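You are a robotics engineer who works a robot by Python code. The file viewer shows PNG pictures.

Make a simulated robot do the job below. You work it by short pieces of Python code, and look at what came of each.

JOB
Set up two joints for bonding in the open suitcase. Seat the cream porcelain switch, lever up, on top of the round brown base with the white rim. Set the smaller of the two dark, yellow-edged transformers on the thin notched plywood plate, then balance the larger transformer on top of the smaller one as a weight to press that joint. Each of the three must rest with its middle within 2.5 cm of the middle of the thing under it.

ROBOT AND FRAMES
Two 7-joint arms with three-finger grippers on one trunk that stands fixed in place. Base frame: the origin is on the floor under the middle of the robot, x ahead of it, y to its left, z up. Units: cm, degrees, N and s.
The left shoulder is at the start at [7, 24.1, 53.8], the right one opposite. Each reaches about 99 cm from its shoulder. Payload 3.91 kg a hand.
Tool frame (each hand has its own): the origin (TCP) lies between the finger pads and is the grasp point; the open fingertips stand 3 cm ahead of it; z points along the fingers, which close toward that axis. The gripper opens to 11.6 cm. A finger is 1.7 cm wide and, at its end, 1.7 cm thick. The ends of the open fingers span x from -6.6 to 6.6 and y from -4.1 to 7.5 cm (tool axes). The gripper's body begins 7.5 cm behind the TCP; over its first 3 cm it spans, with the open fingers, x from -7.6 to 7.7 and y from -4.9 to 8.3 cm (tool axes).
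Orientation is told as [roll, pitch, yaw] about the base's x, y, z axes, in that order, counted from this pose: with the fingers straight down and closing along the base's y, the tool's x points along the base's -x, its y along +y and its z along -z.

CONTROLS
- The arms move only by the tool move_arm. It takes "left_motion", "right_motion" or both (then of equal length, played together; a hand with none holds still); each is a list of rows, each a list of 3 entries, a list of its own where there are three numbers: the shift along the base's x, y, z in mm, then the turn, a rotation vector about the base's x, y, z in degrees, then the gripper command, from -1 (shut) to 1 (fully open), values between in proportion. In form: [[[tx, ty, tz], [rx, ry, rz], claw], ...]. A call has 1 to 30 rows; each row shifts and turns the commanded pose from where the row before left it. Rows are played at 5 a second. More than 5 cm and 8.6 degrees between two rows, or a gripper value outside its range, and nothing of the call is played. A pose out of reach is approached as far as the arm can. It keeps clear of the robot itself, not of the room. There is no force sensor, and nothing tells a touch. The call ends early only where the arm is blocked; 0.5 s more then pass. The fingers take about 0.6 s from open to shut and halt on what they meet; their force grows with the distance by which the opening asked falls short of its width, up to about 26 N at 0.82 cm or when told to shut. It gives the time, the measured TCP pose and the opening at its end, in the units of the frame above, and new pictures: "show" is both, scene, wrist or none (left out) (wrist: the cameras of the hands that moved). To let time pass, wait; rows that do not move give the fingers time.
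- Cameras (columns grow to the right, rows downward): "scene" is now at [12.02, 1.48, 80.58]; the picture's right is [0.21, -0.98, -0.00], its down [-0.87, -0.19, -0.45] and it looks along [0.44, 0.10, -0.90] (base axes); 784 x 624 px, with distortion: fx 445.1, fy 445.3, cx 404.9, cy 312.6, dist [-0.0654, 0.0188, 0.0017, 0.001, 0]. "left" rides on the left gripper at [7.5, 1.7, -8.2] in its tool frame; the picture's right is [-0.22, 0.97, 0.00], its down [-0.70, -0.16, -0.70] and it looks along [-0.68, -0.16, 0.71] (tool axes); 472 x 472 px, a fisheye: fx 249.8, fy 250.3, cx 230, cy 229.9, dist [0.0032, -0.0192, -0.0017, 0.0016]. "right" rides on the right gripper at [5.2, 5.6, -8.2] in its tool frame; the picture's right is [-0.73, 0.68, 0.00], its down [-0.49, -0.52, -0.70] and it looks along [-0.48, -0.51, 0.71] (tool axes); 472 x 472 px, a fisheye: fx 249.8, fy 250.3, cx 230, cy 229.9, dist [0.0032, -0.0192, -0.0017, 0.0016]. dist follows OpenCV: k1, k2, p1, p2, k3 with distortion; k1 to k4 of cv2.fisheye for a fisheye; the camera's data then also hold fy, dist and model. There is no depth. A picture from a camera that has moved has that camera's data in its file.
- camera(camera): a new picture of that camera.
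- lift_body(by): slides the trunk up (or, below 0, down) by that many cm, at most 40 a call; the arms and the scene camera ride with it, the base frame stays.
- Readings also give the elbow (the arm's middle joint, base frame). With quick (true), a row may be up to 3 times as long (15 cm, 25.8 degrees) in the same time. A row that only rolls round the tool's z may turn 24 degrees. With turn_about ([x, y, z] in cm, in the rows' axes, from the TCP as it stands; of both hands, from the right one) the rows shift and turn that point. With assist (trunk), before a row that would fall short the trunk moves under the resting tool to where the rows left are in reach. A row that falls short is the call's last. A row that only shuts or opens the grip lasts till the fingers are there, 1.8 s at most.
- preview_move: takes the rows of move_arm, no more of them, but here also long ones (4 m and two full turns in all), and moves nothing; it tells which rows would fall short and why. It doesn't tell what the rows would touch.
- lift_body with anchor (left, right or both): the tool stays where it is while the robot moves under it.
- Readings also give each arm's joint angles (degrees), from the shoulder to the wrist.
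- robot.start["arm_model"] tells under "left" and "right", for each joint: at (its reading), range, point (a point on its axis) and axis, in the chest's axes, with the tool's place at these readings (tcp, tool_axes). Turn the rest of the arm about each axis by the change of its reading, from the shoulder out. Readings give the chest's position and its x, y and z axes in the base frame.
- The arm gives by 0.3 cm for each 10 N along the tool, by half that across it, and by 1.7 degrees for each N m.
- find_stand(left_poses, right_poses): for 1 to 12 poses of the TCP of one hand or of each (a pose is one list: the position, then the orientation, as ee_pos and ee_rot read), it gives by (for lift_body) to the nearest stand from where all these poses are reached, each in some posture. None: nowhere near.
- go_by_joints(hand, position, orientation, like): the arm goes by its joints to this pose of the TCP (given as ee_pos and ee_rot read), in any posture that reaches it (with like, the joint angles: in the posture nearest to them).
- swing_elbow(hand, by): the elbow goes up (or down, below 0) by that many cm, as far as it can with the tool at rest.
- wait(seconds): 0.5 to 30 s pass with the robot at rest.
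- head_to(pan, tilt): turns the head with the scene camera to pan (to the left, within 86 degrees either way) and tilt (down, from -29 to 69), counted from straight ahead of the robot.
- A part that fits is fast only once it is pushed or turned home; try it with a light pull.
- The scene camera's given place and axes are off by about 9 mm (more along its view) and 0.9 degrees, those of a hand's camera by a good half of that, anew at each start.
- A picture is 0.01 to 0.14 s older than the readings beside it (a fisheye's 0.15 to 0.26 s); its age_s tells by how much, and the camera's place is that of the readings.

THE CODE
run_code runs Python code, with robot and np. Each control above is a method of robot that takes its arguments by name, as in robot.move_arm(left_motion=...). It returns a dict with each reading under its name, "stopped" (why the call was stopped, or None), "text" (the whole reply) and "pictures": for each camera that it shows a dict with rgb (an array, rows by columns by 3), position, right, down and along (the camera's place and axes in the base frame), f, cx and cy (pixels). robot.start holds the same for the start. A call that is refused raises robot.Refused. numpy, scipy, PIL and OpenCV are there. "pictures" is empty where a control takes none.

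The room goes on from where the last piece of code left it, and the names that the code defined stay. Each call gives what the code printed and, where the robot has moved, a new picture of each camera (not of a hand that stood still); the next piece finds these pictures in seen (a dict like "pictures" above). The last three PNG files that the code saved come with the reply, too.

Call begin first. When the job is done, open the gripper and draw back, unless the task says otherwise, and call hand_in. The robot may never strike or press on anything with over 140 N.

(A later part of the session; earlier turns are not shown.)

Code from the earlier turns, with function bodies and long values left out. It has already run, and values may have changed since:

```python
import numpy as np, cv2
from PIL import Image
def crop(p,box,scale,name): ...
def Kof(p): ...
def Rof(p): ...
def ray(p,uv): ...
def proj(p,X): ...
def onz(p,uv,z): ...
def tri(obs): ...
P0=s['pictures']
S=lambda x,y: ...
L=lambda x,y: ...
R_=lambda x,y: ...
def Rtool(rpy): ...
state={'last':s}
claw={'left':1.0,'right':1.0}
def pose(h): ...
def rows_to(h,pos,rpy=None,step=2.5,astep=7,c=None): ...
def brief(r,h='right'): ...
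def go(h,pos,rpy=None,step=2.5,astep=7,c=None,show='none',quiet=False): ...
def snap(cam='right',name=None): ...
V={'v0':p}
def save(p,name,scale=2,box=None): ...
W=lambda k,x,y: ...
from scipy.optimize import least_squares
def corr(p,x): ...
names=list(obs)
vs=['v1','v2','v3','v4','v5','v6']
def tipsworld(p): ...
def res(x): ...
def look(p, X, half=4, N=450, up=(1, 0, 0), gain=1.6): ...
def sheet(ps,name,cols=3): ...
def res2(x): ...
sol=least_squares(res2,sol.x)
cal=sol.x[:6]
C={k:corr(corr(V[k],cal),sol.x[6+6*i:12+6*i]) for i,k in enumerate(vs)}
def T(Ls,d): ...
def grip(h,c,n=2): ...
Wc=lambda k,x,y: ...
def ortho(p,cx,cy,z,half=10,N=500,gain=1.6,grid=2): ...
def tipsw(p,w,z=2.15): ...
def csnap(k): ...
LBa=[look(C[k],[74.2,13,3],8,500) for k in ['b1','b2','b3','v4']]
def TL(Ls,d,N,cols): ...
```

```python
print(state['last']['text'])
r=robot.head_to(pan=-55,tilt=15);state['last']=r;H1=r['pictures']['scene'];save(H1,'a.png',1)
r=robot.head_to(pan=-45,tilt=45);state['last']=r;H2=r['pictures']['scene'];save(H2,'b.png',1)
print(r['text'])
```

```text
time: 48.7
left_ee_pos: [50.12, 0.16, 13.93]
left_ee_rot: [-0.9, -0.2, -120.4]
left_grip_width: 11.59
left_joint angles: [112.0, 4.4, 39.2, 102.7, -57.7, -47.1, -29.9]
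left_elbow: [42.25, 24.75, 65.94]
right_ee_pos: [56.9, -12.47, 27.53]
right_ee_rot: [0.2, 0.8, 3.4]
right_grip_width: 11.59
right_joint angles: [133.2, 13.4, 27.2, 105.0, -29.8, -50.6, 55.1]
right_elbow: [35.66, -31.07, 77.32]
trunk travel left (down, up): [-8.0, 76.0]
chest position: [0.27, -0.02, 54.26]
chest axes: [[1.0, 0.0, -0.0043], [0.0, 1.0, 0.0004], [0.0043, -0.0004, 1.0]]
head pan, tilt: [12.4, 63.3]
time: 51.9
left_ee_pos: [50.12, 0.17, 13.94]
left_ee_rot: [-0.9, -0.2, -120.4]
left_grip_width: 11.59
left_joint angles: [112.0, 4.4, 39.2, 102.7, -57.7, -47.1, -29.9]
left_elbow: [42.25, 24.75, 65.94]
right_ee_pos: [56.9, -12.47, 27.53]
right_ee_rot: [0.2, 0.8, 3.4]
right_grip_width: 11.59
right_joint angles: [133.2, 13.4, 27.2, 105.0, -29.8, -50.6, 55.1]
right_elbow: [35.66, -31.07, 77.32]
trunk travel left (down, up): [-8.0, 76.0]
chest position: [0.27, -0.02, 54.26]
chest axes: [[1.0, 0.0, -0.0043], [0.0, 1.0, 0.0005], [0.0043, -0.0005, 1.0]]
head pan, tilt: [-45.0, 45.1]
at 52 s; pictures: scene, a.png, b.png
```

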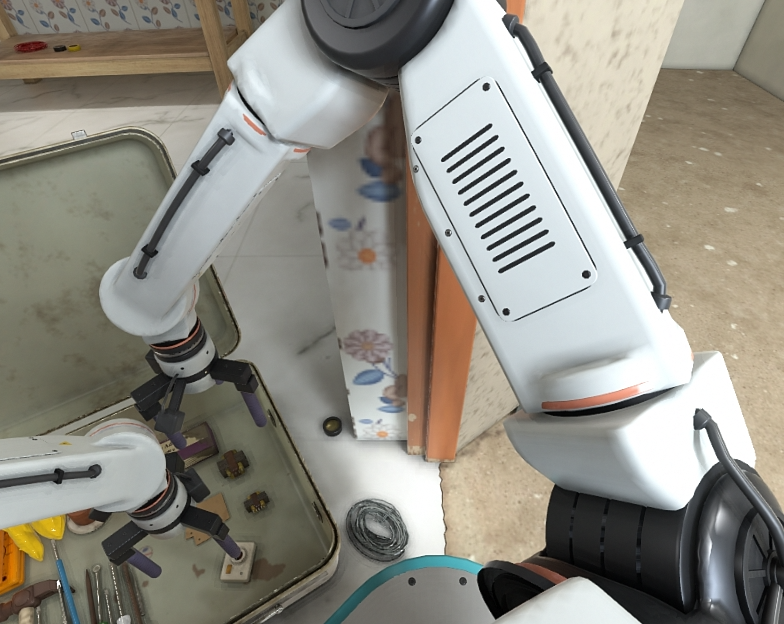

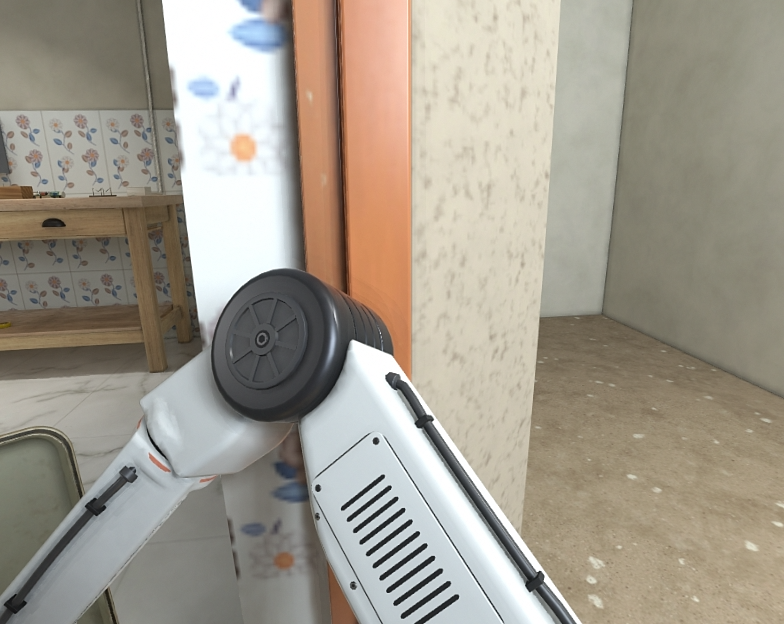

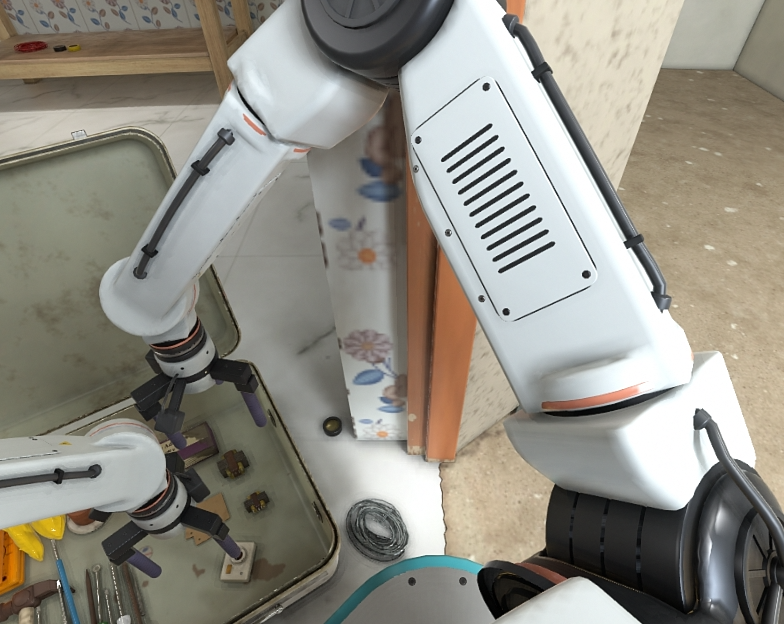

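```python
print('frame', [onz(H2,u,0).round(1) for u in [(356,439),(408,441),(410,453),(427,460),(455,460)]])
def go(h,pos,rpy=None,step=2.0,astep=6,c=None,show='none',quiet=False):
    rows=rows_to(h,pos,rpy,step,astep,c)
    if c is not None: claw[h]=c
    for i in range(0,len(rows),30):
        r=robot.move_arm(**{h+'_motion':rows[i:i+30]},show=show)
        state['last']=r
        if r['stopped']:
            brief(r,'left');brief(r,'right');raise RuntimeError(r['stopped'])
    if not quiet: brief(r,h)
    return r
r=robot.swing_elbow(hand='right',by=3);state['last']=r;brief(r,'right');print(r['text'])
```

```text
frame [array([ 51.3, -32. ,   0. ]), array([ 43.3, -39.3,   0. ]), array([ 41.2, -37.7,   0. ]), array([ 37.7, -39. ,   0. ]), array([ 33.7, -43. ,   0. ])]
t 52.9 right [56.88, -12.35, 27.53] [0.2, 0.8, 3.4] w 11.59 q [137.8, 2.6, 18.1, 105.0, -11.6, -43.5, 38.6] elb [34.57, -24.7, 79.75] chest [0.26, -0.01, 54.2] stopped None
time: 52.9
left_ee_pos: [50.06, 0.15, 14.04]
left_ee_rot: [-0.9, -0.2, -120.4]
left_grip_width: 11.59
left_joint angles: [112.1, 4.3, 39.2, 102.7, -57.6, -47.1, -29.8]
left_elbow: [42.29, 25.08, 66.15]
right_ee_pos: [56.88, -12.35, 27.53]
right_ee_rot: [0.2, 0.8, 3.4]
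right_grip_width: 11.59
right_joint angles: [137.8, 2.6, 18.1, 105.0, -11.6, -43.5, 38.6]
right_elbow: [34.57, -24.7, 79.75]
trunk travel left (down, up): [-8.0, 76.0]
chest position: [0.26, -0.01, 54.2]
chest axes: [[1.0, 0.0, -0.0042], [0.0, 1.0, 0.0001], [0.0042, -0.0001, 1.0]]
head pan, tilt: [-45.0, 45.1]
at 53 s; pictures: scene
```

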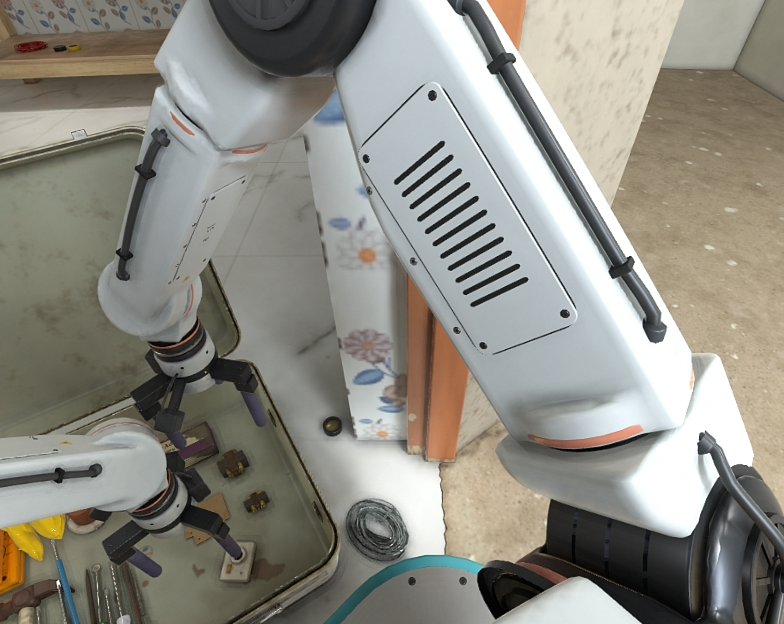

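```python
def swing(h,by):
    r=robot.swing_elbow(hand=h,by=by);state['last']=r;brief(r,h)
    if r['stopped']: print('STOP',r['stopped'])
    return r
swing('right',2)
for tgt in [(58,-15,28),(59,-17.5,28.5)]:
    r=go('right',tgt,[0,0,0])
    if r['right_elbow'][1]<-24: swing('right',1.5)
r=robot.head_to(pan=0,tilt=60);state['last']=r
known={n:X for n,X in zip(names,sol.x[6+6*len(vs):].reshape(-1,3))}
lobs={'l1':{'h1':(377,241),'h2':(411,222),'h3':(347,222),'h4':(324,261),'h5':(435,258),'h6':(423,332),'scr':(282,132),'scr2':(275,25),'spot':(487,357),'blue':(597,289)},
'l2':{'h1':(462,299),'h2':(472,264),'h3':(426,304),'h4':(437,344),'h5':(517,276),'h6':(563,341),'scr':(313,283),'spot':(634,322),'spot2':(314,491),'blue':(671,191)},
'l3':{'h1':(591,173),'h2':(555,149),'h3':(583,209),'h4':(631,218),'h5':(583,111),'h6':(676,93),'scr':(508,304),'scr2':(413,349),'spot':(676,14)}}
ltip=np.array([[722,351],[412,548],[260,216]])/2-.25
lk=list(lobs)
def resl(x):
    r=[]
    for i,k in enumerate(lk):
        c=corr(corr(V[k],x[:6]),x[6+6*i:12+6*i]);r+=list(x[6+6*i:9+6*i]/0.05)+list(x[9+6*i:12+6*i]/0.15)
        for n,uv in lobs[k].items(): r+=list((proj(c,known[n]+x[-3:])[0]-(np.array(uv)/2-.25))/0.4)
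    r+=list(x[:3]/0.5)+list(x[3:6]/0.4)+list(x[-3:]/0.25)
    r+=list((proj(corr(V['l1'],x[:6]),tipsworld(V['l1']))-ltip).ravel()/1.5)
    return np.array(r)
sl=least_squares(resl,np.zeros(6+18+3));calL=sl.x[:6]
print(calL.round(2),'shift',sl.x[-3:].round(2),np.sqrt(np.mean(sl.fun**2)),sl.fun[-6:].round(1))
print(sl.x[6:-3].reshape(-1,6).round(2))
```

```text
t 53.8 right [56.88, -12.33, 27.53] [0.2, 0.8, 3.4] w 11.59 q [139.3, -2.8, 14.1, 105.0, -0.9, -41.6, 29.5] elb [33.79, -21.46, 80.36] chest [0.26, -0.01, 54.22] stopped None
t 54.6 right [57.86, -15.18, 28.01] [0.1, 0.0, -0.1] w 11.59 q [139.6, -1.2, 11.6, 104.7, -0.8, -41.4, 29.7] elb [33.51, -22.98, 80.54] chest [0.27, -0.02, 54.22] stopped None
t 55.5 right [59.13, -17.43, 28.59] [0.1, 0.0, 0.0] w 11.59 q [139.4, 1.1, 10.0, 103.2, -1.2, -43.1, 28.1] elb [33.8, -24.05, 80.45] chest [0.27, -0.02, 54.22] stopped None
t 56.1 right [58.98, -17.49, 28.63] [0.0, 0.0, 0.0] w 11.59 q [139.7, -0.7, 8.7, 103.2, 2.4, -42.8, 25.2] elb [33.43, -23.05, 80.48] chest [0.26, -0.02, 54.21] stopped None
[-0.24 -0.12  0.22 -0.08 -0.25  0.27] shift [-0.06  0.16  0.12] 0.6121184734702917 [-0.4  0.2  0.3 -1.4 -1.3  1.3]
[[ 0.    0.04 -0.03 -0.1   0.01 -0.04]
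 [-0.   -0.06 -0.02  0.09 -0.11  0.04]
 [ 0.05 -0.01  0.03 -0.01  0.15  0.11]]
at 58 s; pictures: scene, right
```

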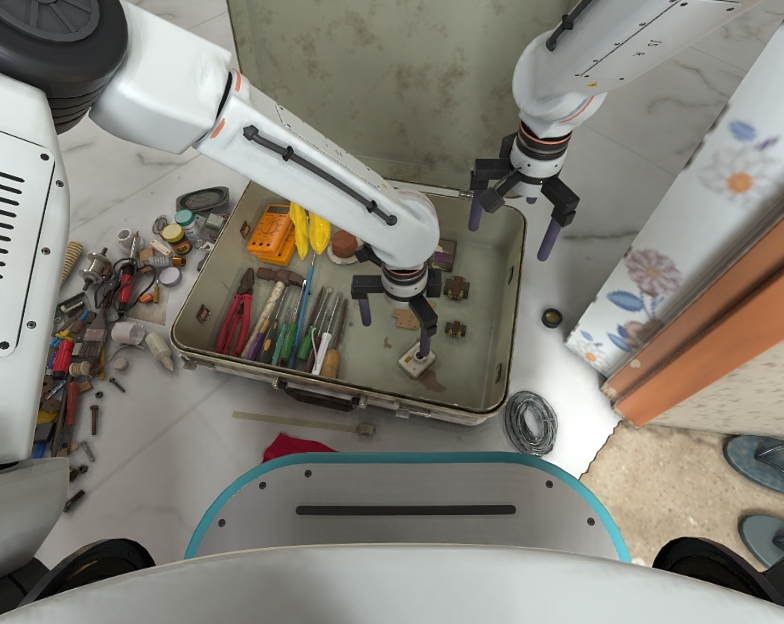

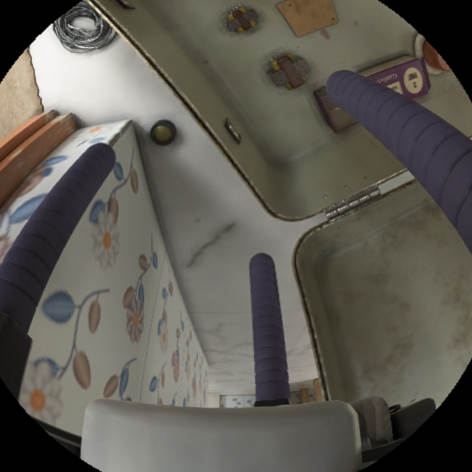

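```python
r=robot.head_to(pan=55,tilt=35);state['last']=r;save(r['pictures']['scene'],'a.png',1)
r=robot.head_to(pan=0,tilt=60);state['last']=r
def lsnap(k):
    V[k]=snap('left');C[k]=corr(V[k],calL);return C[k]
def settle(h,pos,rpy,n=2,tol=0.08):
    for i in range(n):
        state['last']=robot.wait(seconds=0.5)
        p,r=pose(h)
        if np.linalg.norm(p-pos)<tol and np.abs(r-rpy).max()<0.35: break
        go(h,pos,rpy,quiet=True)
    brief(state['last'],h)
def cw(w): return w/11.6*2-1
go('left',[47.55,-2.15,13],[0,0,-135.5],c=cw(8.2))
go('left',[47.55,-2.15,8.5],[0,0,-135.5]);settle('left',[47.55,-2.15,8.5],[0,0,-135.5])
c=lsnap('s1')
Image.fromarray(ortho(c,47.5,-2,2.3,6,720,1.4,1)).save('b.png')
```

```text
t 62.6 left [47.69, -2.06, 12.8] [0.0, 0.1, -135.3] w 8.21 q [110.4, 2.2, 41.0, 104.4, -63.3, -46.9, -36.9] elb [42.45, 23.4, 64.71] chest [0.08, -0.04, 54.26] stopped None
t 63.9 left [47.39, -2.27, 8.56] [0.3, 0.1, -135.9] w 8.21 q [106.0, -0.1, 38.4, 101.5, -68.0, -43.2, -36.0] elb [43.31, 21.94, 61.53] chest [0.08, -0.05, 54.21] stopped None
t 65.4 left [47.48, -2.16, 8.53] [0.2, 0.0, -135.4] w 8.21 q [106.0, 0.0, 38.3, 101.3, -67.8, -43.2, -35.9] elb [43.27, 22.33, 61.76] chest [0.08, -0.04, 54.21] stopped None
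at 66 s; pictures: scene, left, a.png, b.png
```

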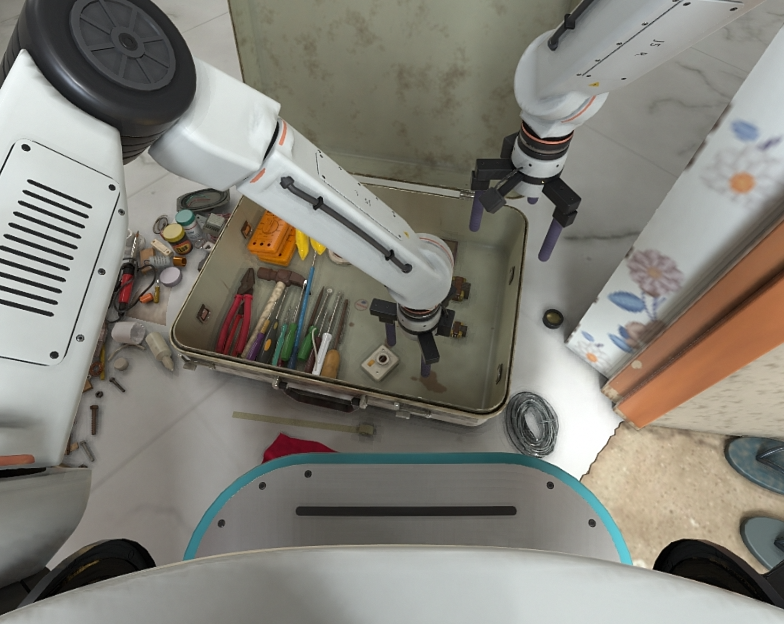

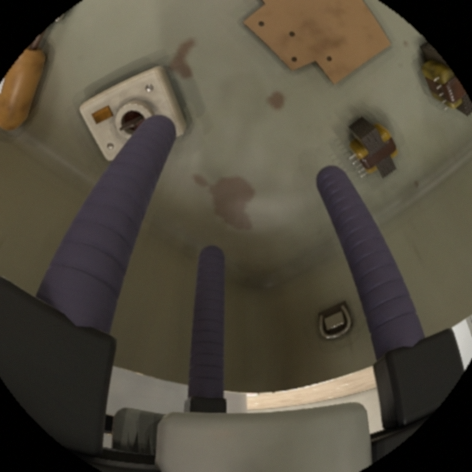

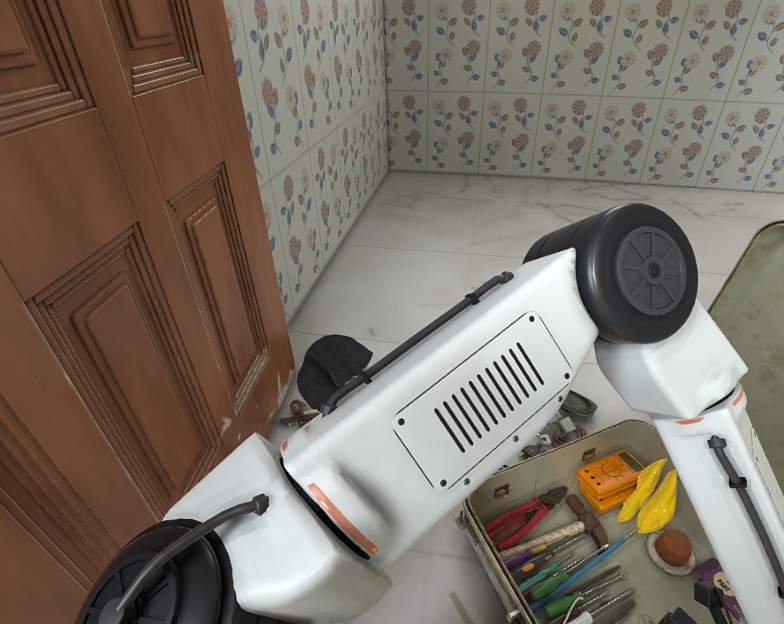

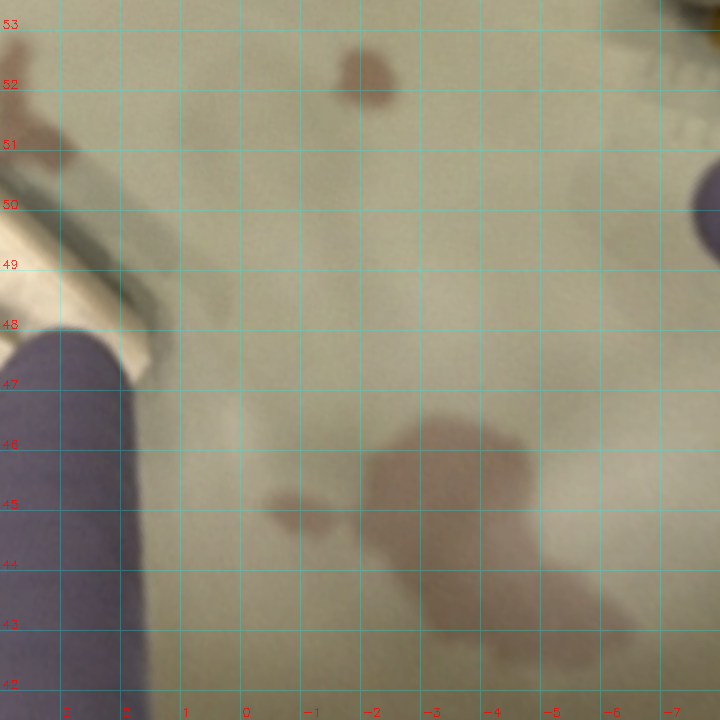

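```python
go('left',[48,1,13],[0,0,-135.5],c=1.0);lsnap('s2')
go('left',[48,5,12.5],[0,0,-135.5]);lsnap('s3')
sheet([ortho(C[k],47.3,5,2.35,6,600,1.3,1) for k in ['s1','s2','s3']]+[ortho(C['s2'],56,-3,1.1,12,600,1.3,2)],'b.png',2)
save(V['s3'],'a.png')
```

```text
t 67.0 left [48.1, 1.07, 13.13] [-0.3, -0.1, -135.4] w 11.59 q [111.4, 6.1, 39.3, 106.8, -64.4, -46.3, -39.2] elb [42.6, 25.99, 65.71] chest [0.08, -0.04, 54.27] stopped None
t 68.3 left [47.87, 5.2, 12.52] [0.2, 0.0, -135.5] w 11.59 q [112.1, 10.5, 36.2, 110.3, -69.6, -43.5, -39.7] elb [41.96, 28.79, 65.84] chest [0.31, 0.07, 54.23] stopped None
at 69 s; pictures: scene, left, b.png, a.png
```

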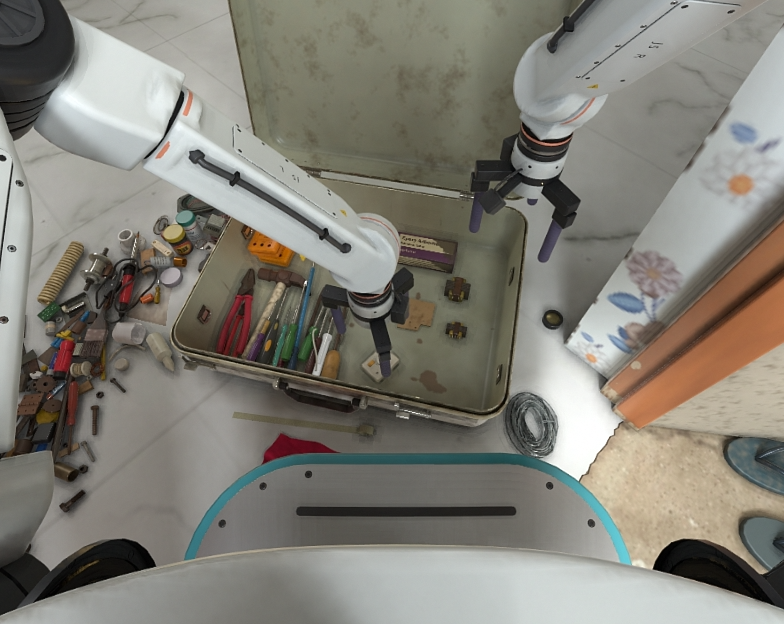

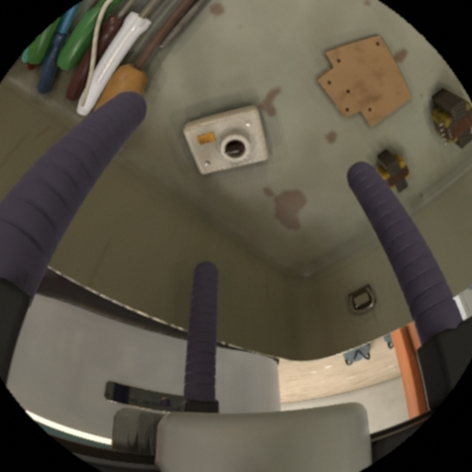

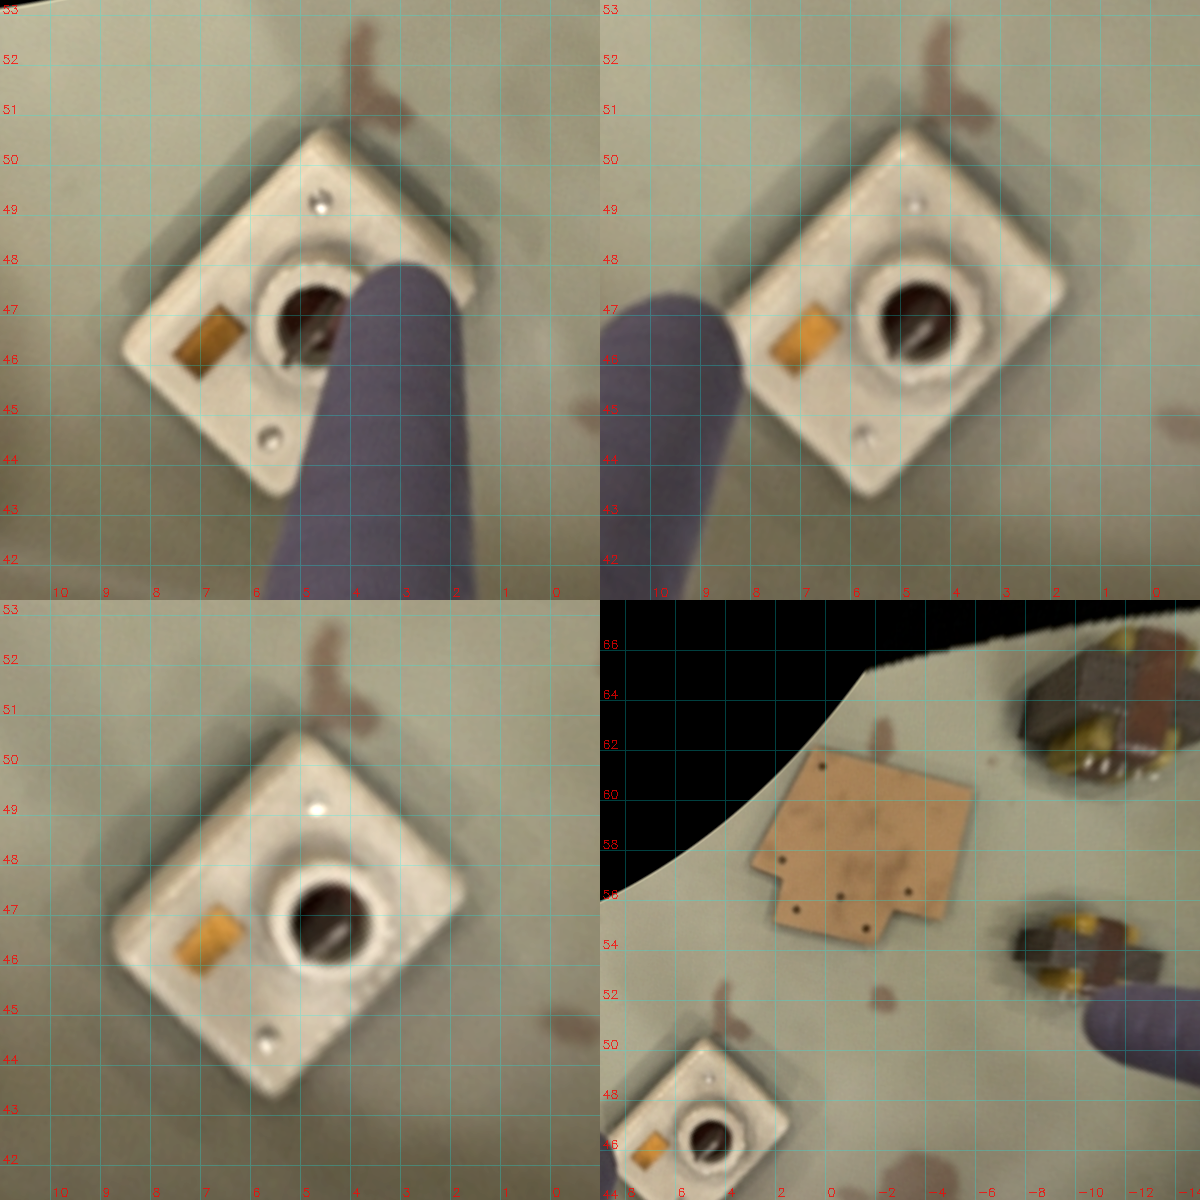

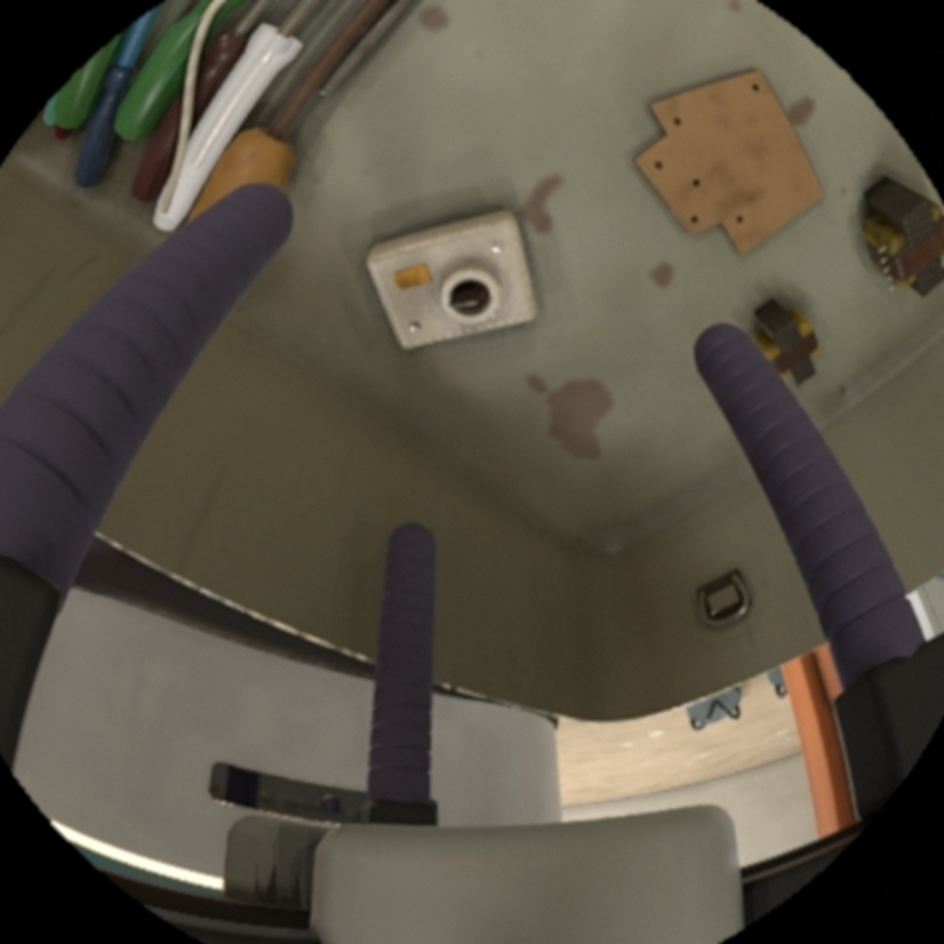

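```python
for k in ['l1','l2','l3']: C[k]=corr(V[k],calL)
scn=seen['scene']
sheet([ortho(C[k],38,3,13.1,8,500,1.6,1) for k in ['s3','l3']]+[ortho(scn,38,3,13.1,8,500,1.6,1),ortho(scn,56,-3,1.1,8,500,1.3,1)],'b.png',2)
Image.fromarray(ortho(corr(P0['left'],calL),40,12,13.1,10,700,1.4,1)).save('a.png')
```

```text
at 69 s; pictures: b.png, a.png
```

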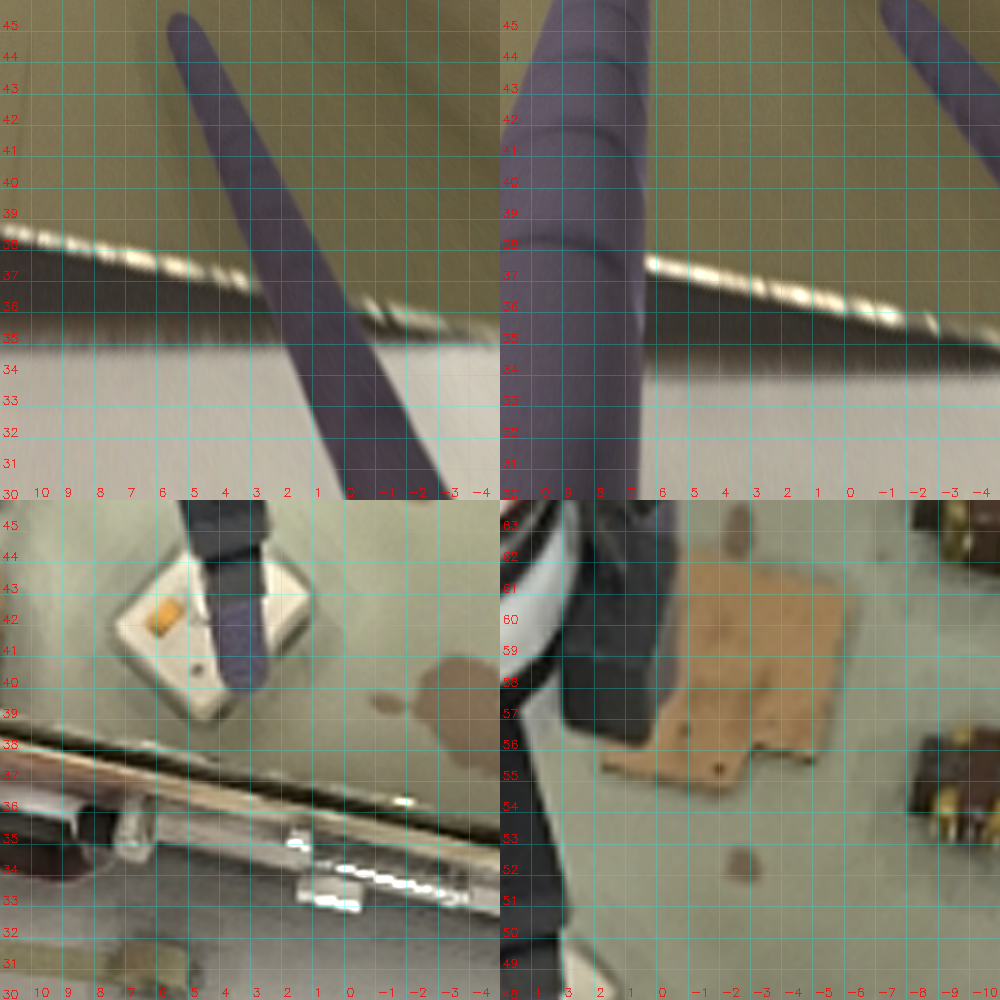

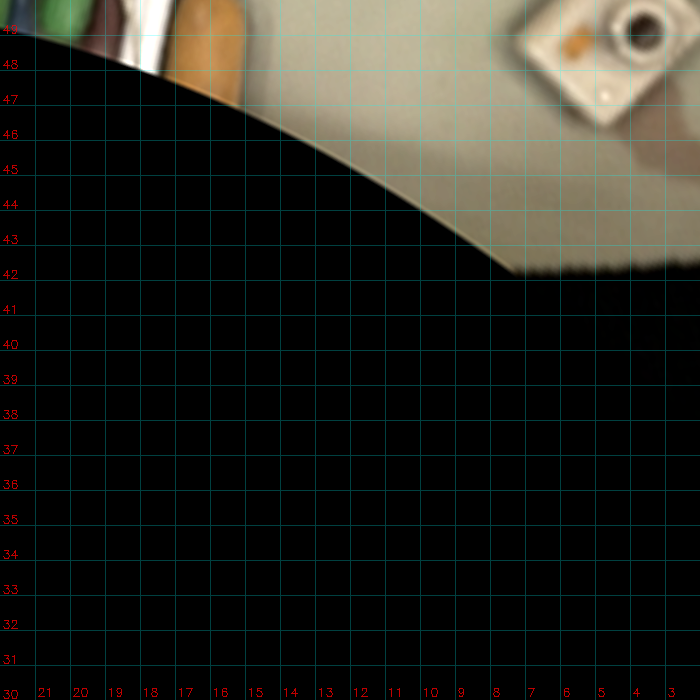

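```python
G=np.array([47.05,4.95]);ps=-133.8
go('left',[*G,11],[0,0,ps],c=cw(8.0))
go('left',[*G,7.2],[0,0,ps],step=1.2);settle('left',[*G,7.2],[0,0,ps])
c=lsnap('s4')
def fingers_on(im,cx,cy,half,N,pos,yaw,w):
    k=2*half/N;R=Rtool([0,0,yaw]);im=im.copy()
    for a in np.radians([90,210,330]):
        q=np.array([pos[0],pos[1],0])+R@np.array([np.cos(a),np.sin(a),0])*(w/2+.85)
        cv2.circle(im,(int(N/2-(q[1]-cy)/k),int(N/2-(q[0]-cx)/k)),int(.85/k),(255,0,0),1)
    cv2.drawMarker(im,(int(N/2-(pos[1]-cy)/k),int(N/2-(pos[0]-cx)/k)),(255,0,0))
    return im
p,r=pose('left')
im=ortho(c,47,5,2.35,7,700,1.3,1);im=fingers_on(im,47,5,7,700,p,r[2],8.0);im=fingers_on(im,47,5,7,700,p,r[2],5.35)
Image.fromarray(im).save('a.png')
```

```text
t 69.5 left [46.97, 4.7, 10.87] [0.0, 0.0, -134.1] w 7.99 q [110.8, 8.5, 35.0, 110.0, -71.8, -41.4, -36.2] elb [42.36, 27.86, 64.86] chest [0.31, 0.06, 54.22] stopped None
t 70.8 left [47.29, 4.96, 7.28] [0.0, 0.0, -134.1] w 7.99 q [106.2, 7.0, 33.3, 106.4, -75.7, -39.1, -35.3] elb [43.12, 26.95, 62.17] chest [0.21, 0.02, 54.48] stopped None
t 72.9 left [47.06, 4.9, 7.24] [0.0, -0.1, -133.5] w 7.99 q [106.4, 6.7, 33.1, 106.8, -75.9, -38.9, -34.3] elb [42.96, 26.36, 62.1] chest [0.21, 0.02, 54.48] stopped None
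at 73 s; pictures: scene, left, a.png
```

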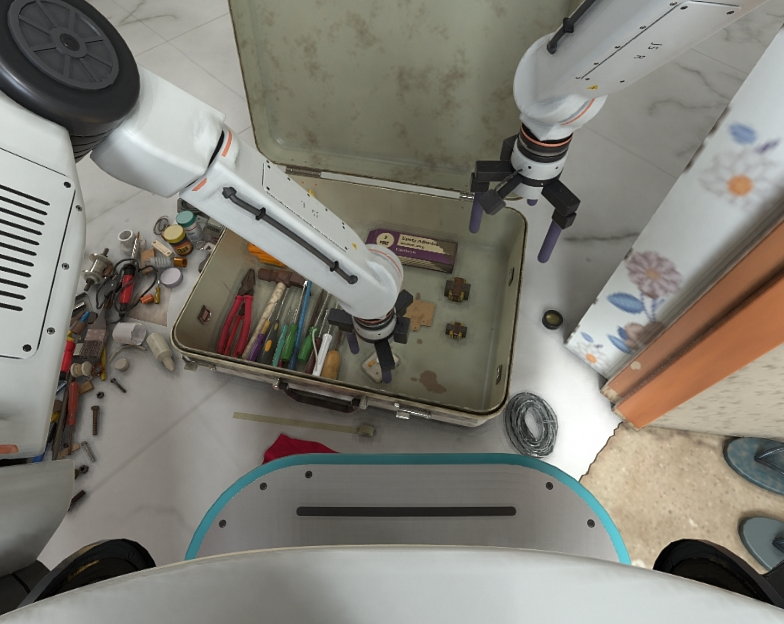

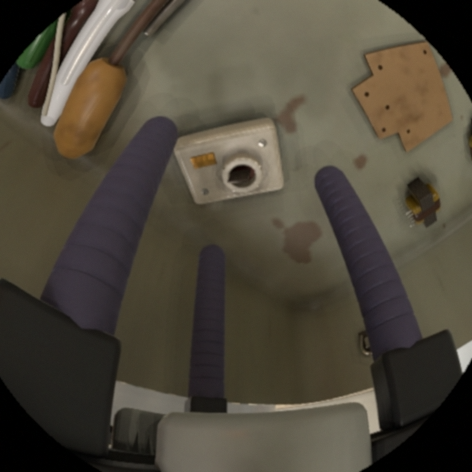

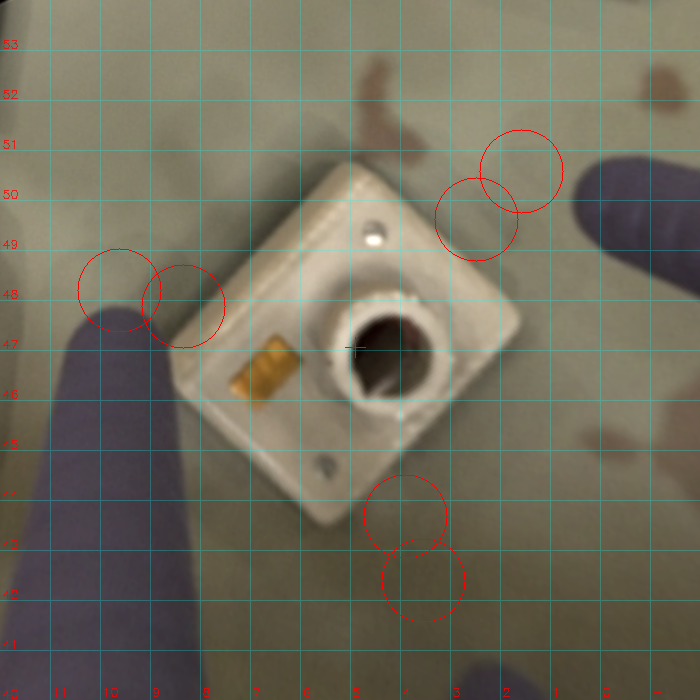

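```python
go('left',[47.08,4.9,4.12],[0,0,ps],step=0.8);settle('left',[47.08,4.9,4.12],[0,0,ps],tol=0.1)
c=lsnap('s5');save(c,'a.png')
def close(h,w0,w1,step=0.4):
    ws=np.arange(w0-step,w1-1e-6,-step)
    rows=[[[0,0,0],[0,0,0],float(cw(w))] for w in ws]
    r=robot.move_arm(**{h+'_motion':rows},show='none');state['last']=r;claw[h]=float(cw(ws[-1]))
    state['last']=robot.wait(seconds=0.5);brief(state['last'],h)
close('left',8.0,4.0)
c=lsnap('s6');save(c,'b.png')
```

```text
t 74.5 left [47.13, 4.95, 4.16] [0.2, 0.2, -133.9] w 7.99 q [103.6, 5.1, 31.7, 104.3, -78.5, -37.0, -33.7] elb [43.49, 25.65, 60.16] chest [0.28, -0.09, 53.84] stopped None
t 75.0 left [47.13, 4.95, 4.18] [0.2, 0.2, -133.9] w 7.99 q [103.7, 5.1, 31.7, 104.3, -78.6, -37.0, -33.6] elb [43.49, 25.81, 59.93] chest [0.28, -0.09, 53.84] stopped None
t 79.0 left [46.98, 4.93, 4.06] [0.2, 0.3, -133.9] w 5.45 q [103.8, 4.9, 31.6, 104.4, -78.6, -36.9, -33.4] elb [43.56, 25.82, 59.97] chest [0.28, -0.09, 53.84] stopped None
at 80 s; pictures: scene, left, a.png, b.png
```

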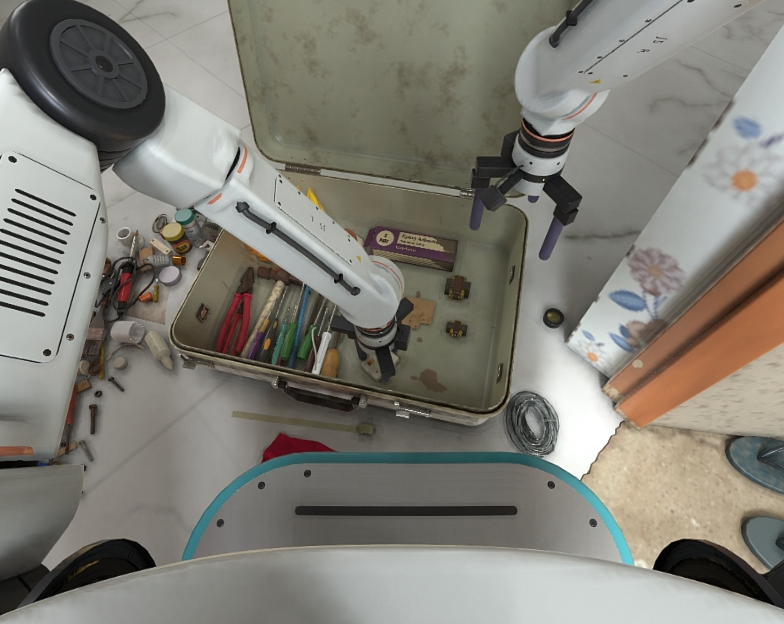

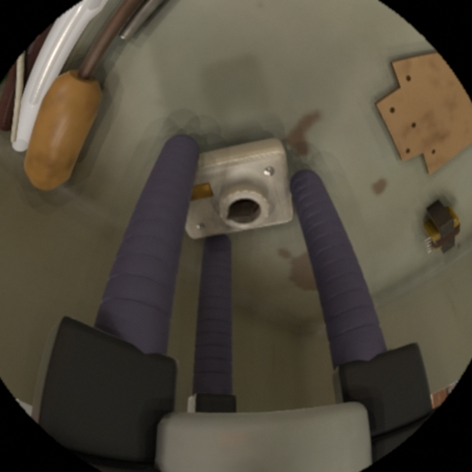

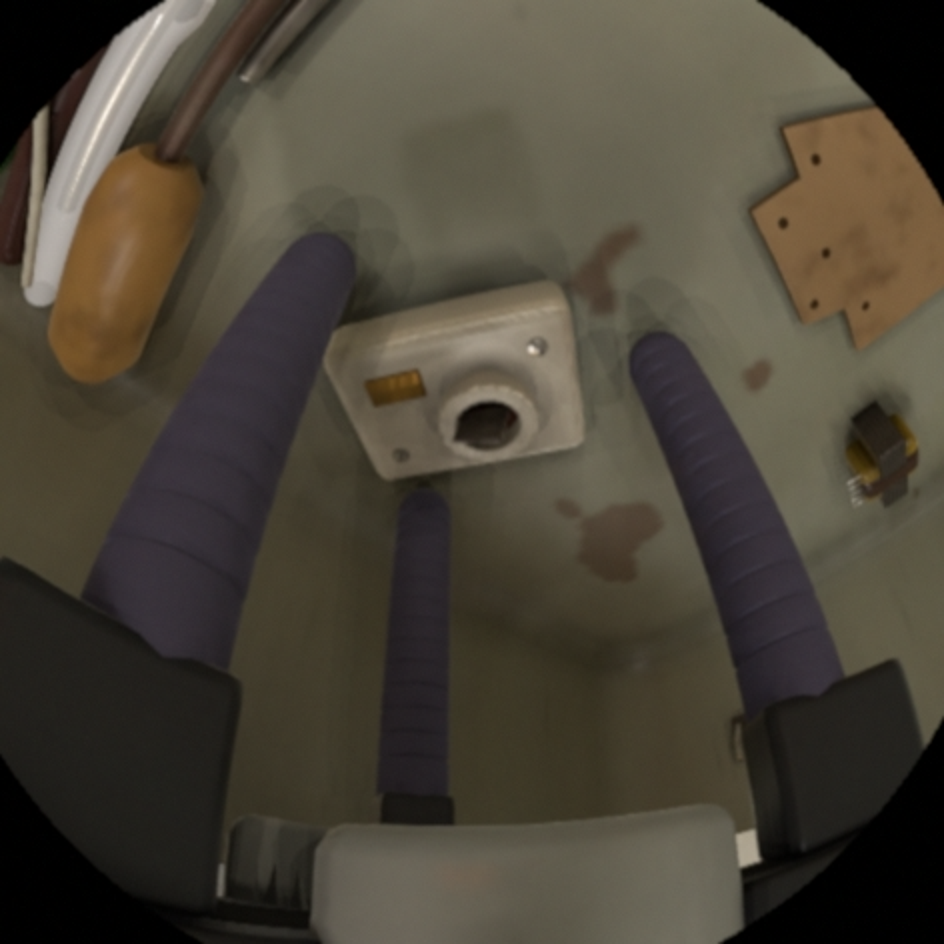

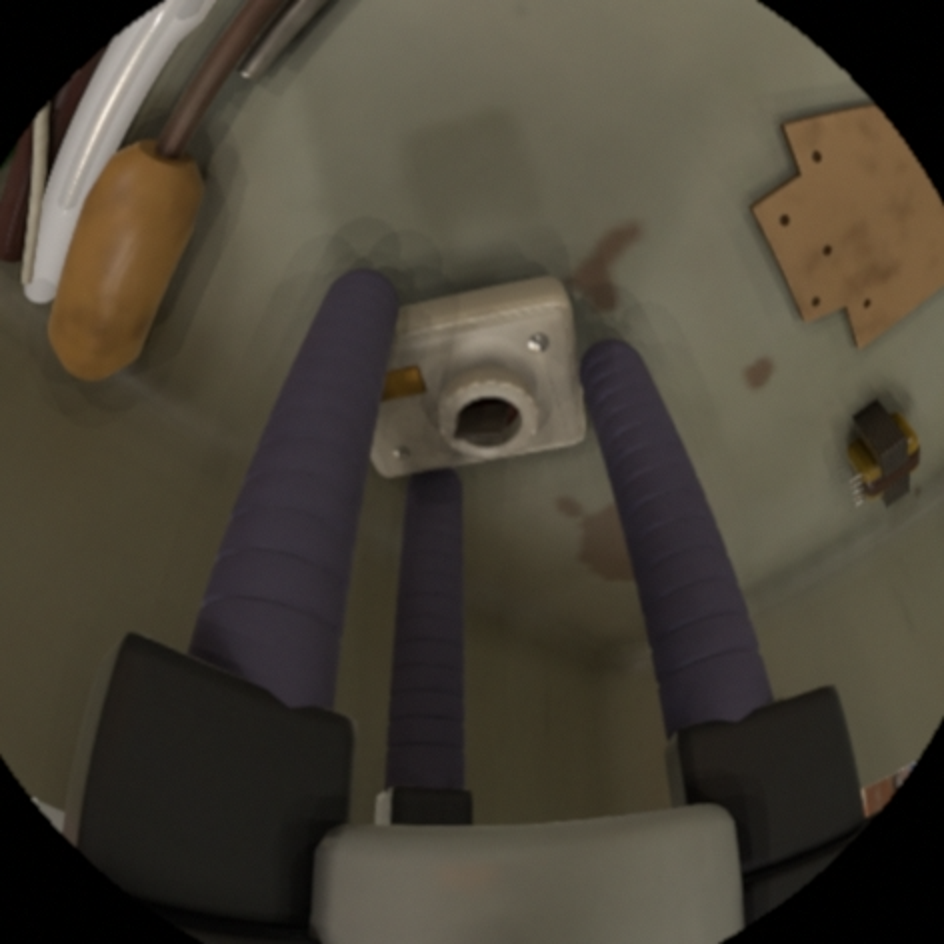

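```python
go('left',[47.05,4.93,5.6],[0,0,ps],step=0.5)
c=lsnap('s7');save(c,'a.png')
```

```text
t 80.8 left [47.0, 4.95, 5.68] [-0.2, -0.2, -134.1] w 5.45 q [105.2, 6.2, 32.7, 105.5, -76.1, -38.5, -35.2] elb [43.4, 26.38, 61.0] chest [0.3, -0.15, 53.85] stopped None
at 81 s; pictures: scene, left, a.png
```

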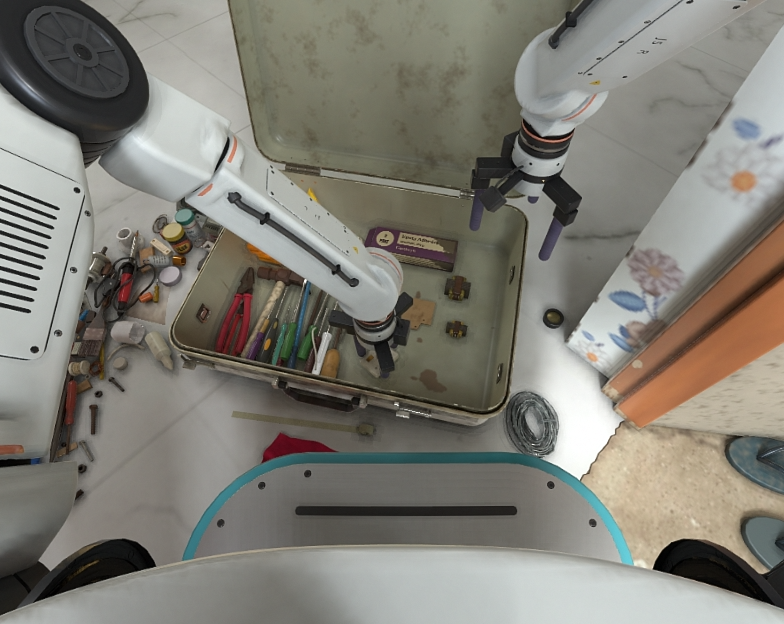

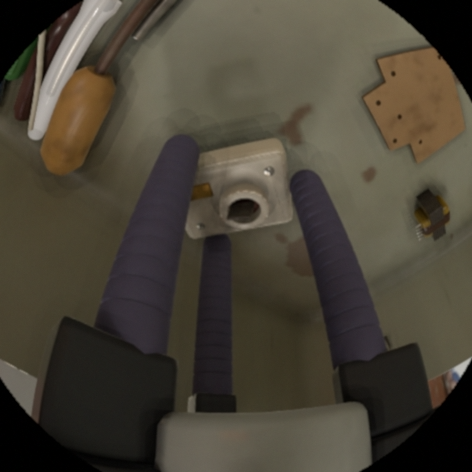

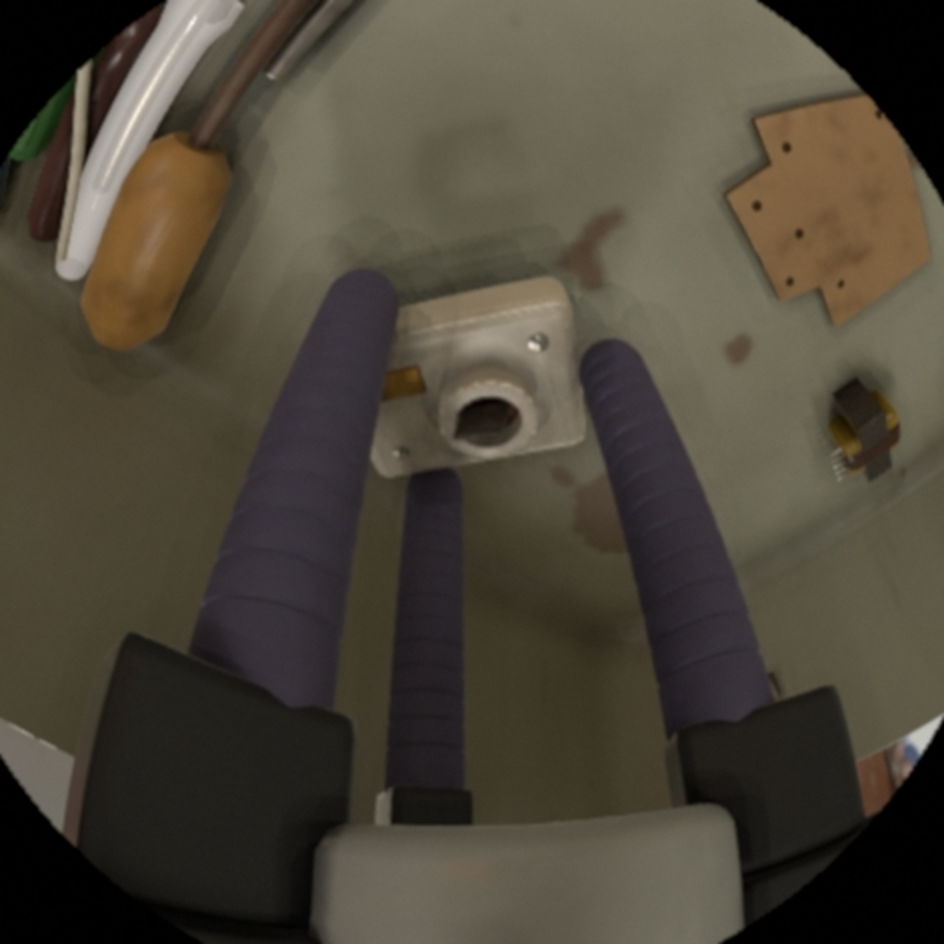

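```python
go('left',[47.5,5,14],[0,0,ps],step=1.5)
go('left',[60,9,15],[0,0,-90],step=1.5)
go('left',[70,9,14],[0,0,-60],step=1.5);c1=lsnap('t1')
go('left',[74.4,8,13],[0,0,-60],step=1.5);c2=lsnap('t2')
sheet([ortho(c,74.4,13.2,4.9,6,600,1.3,1) for c in [c1,c2,C['l1'],C['l2']]],'a.png',2)
```

```text
t 82.9 left [47.43, 5.02, 14.07] [0.0, -0.1, -133.5] w 5.45 q [115.4, 10.5, 36.5, 112.2, -66.3, -44.0, -38.8] elb [41.17, 28.89, 67.17] chest [0.35, -0.07, 53.7] stopped None
t 85.2 left [60.25, 8.85, 15.01] [0.0, 0.3, -90.2] w 5.45 q [112.9, 11.3, 33.5, 92.2, -46.0, -49.4, -22.1] elb [41.79, 29.59, 65.48] chest [0.36, -0.06, 53.69] stopped None
t 87.1 left [69.73, 9.03, 13.79] [0.0, -0.1, -59.7] w 5.45 q [104.2, 5.9, 32.8, 68.3, -31.2, -57.0, -6.8] elb [43.69, 26.2, 60.6] chest [0.39, 0.05, 54.12] stopped None
t 88.8 left [74.19, 7.91, 13.09] [0.0, -0.1, -59.9] w 5.45 q [96.7, 1.8, 35.2, 51.0, -26.0, -65.5, -11.0] elb [44.07, 23.47, 55.7] chest [0.4, 0.05, 54.12] stopped None
at 89 s; pictures: scene, left, a.png
```

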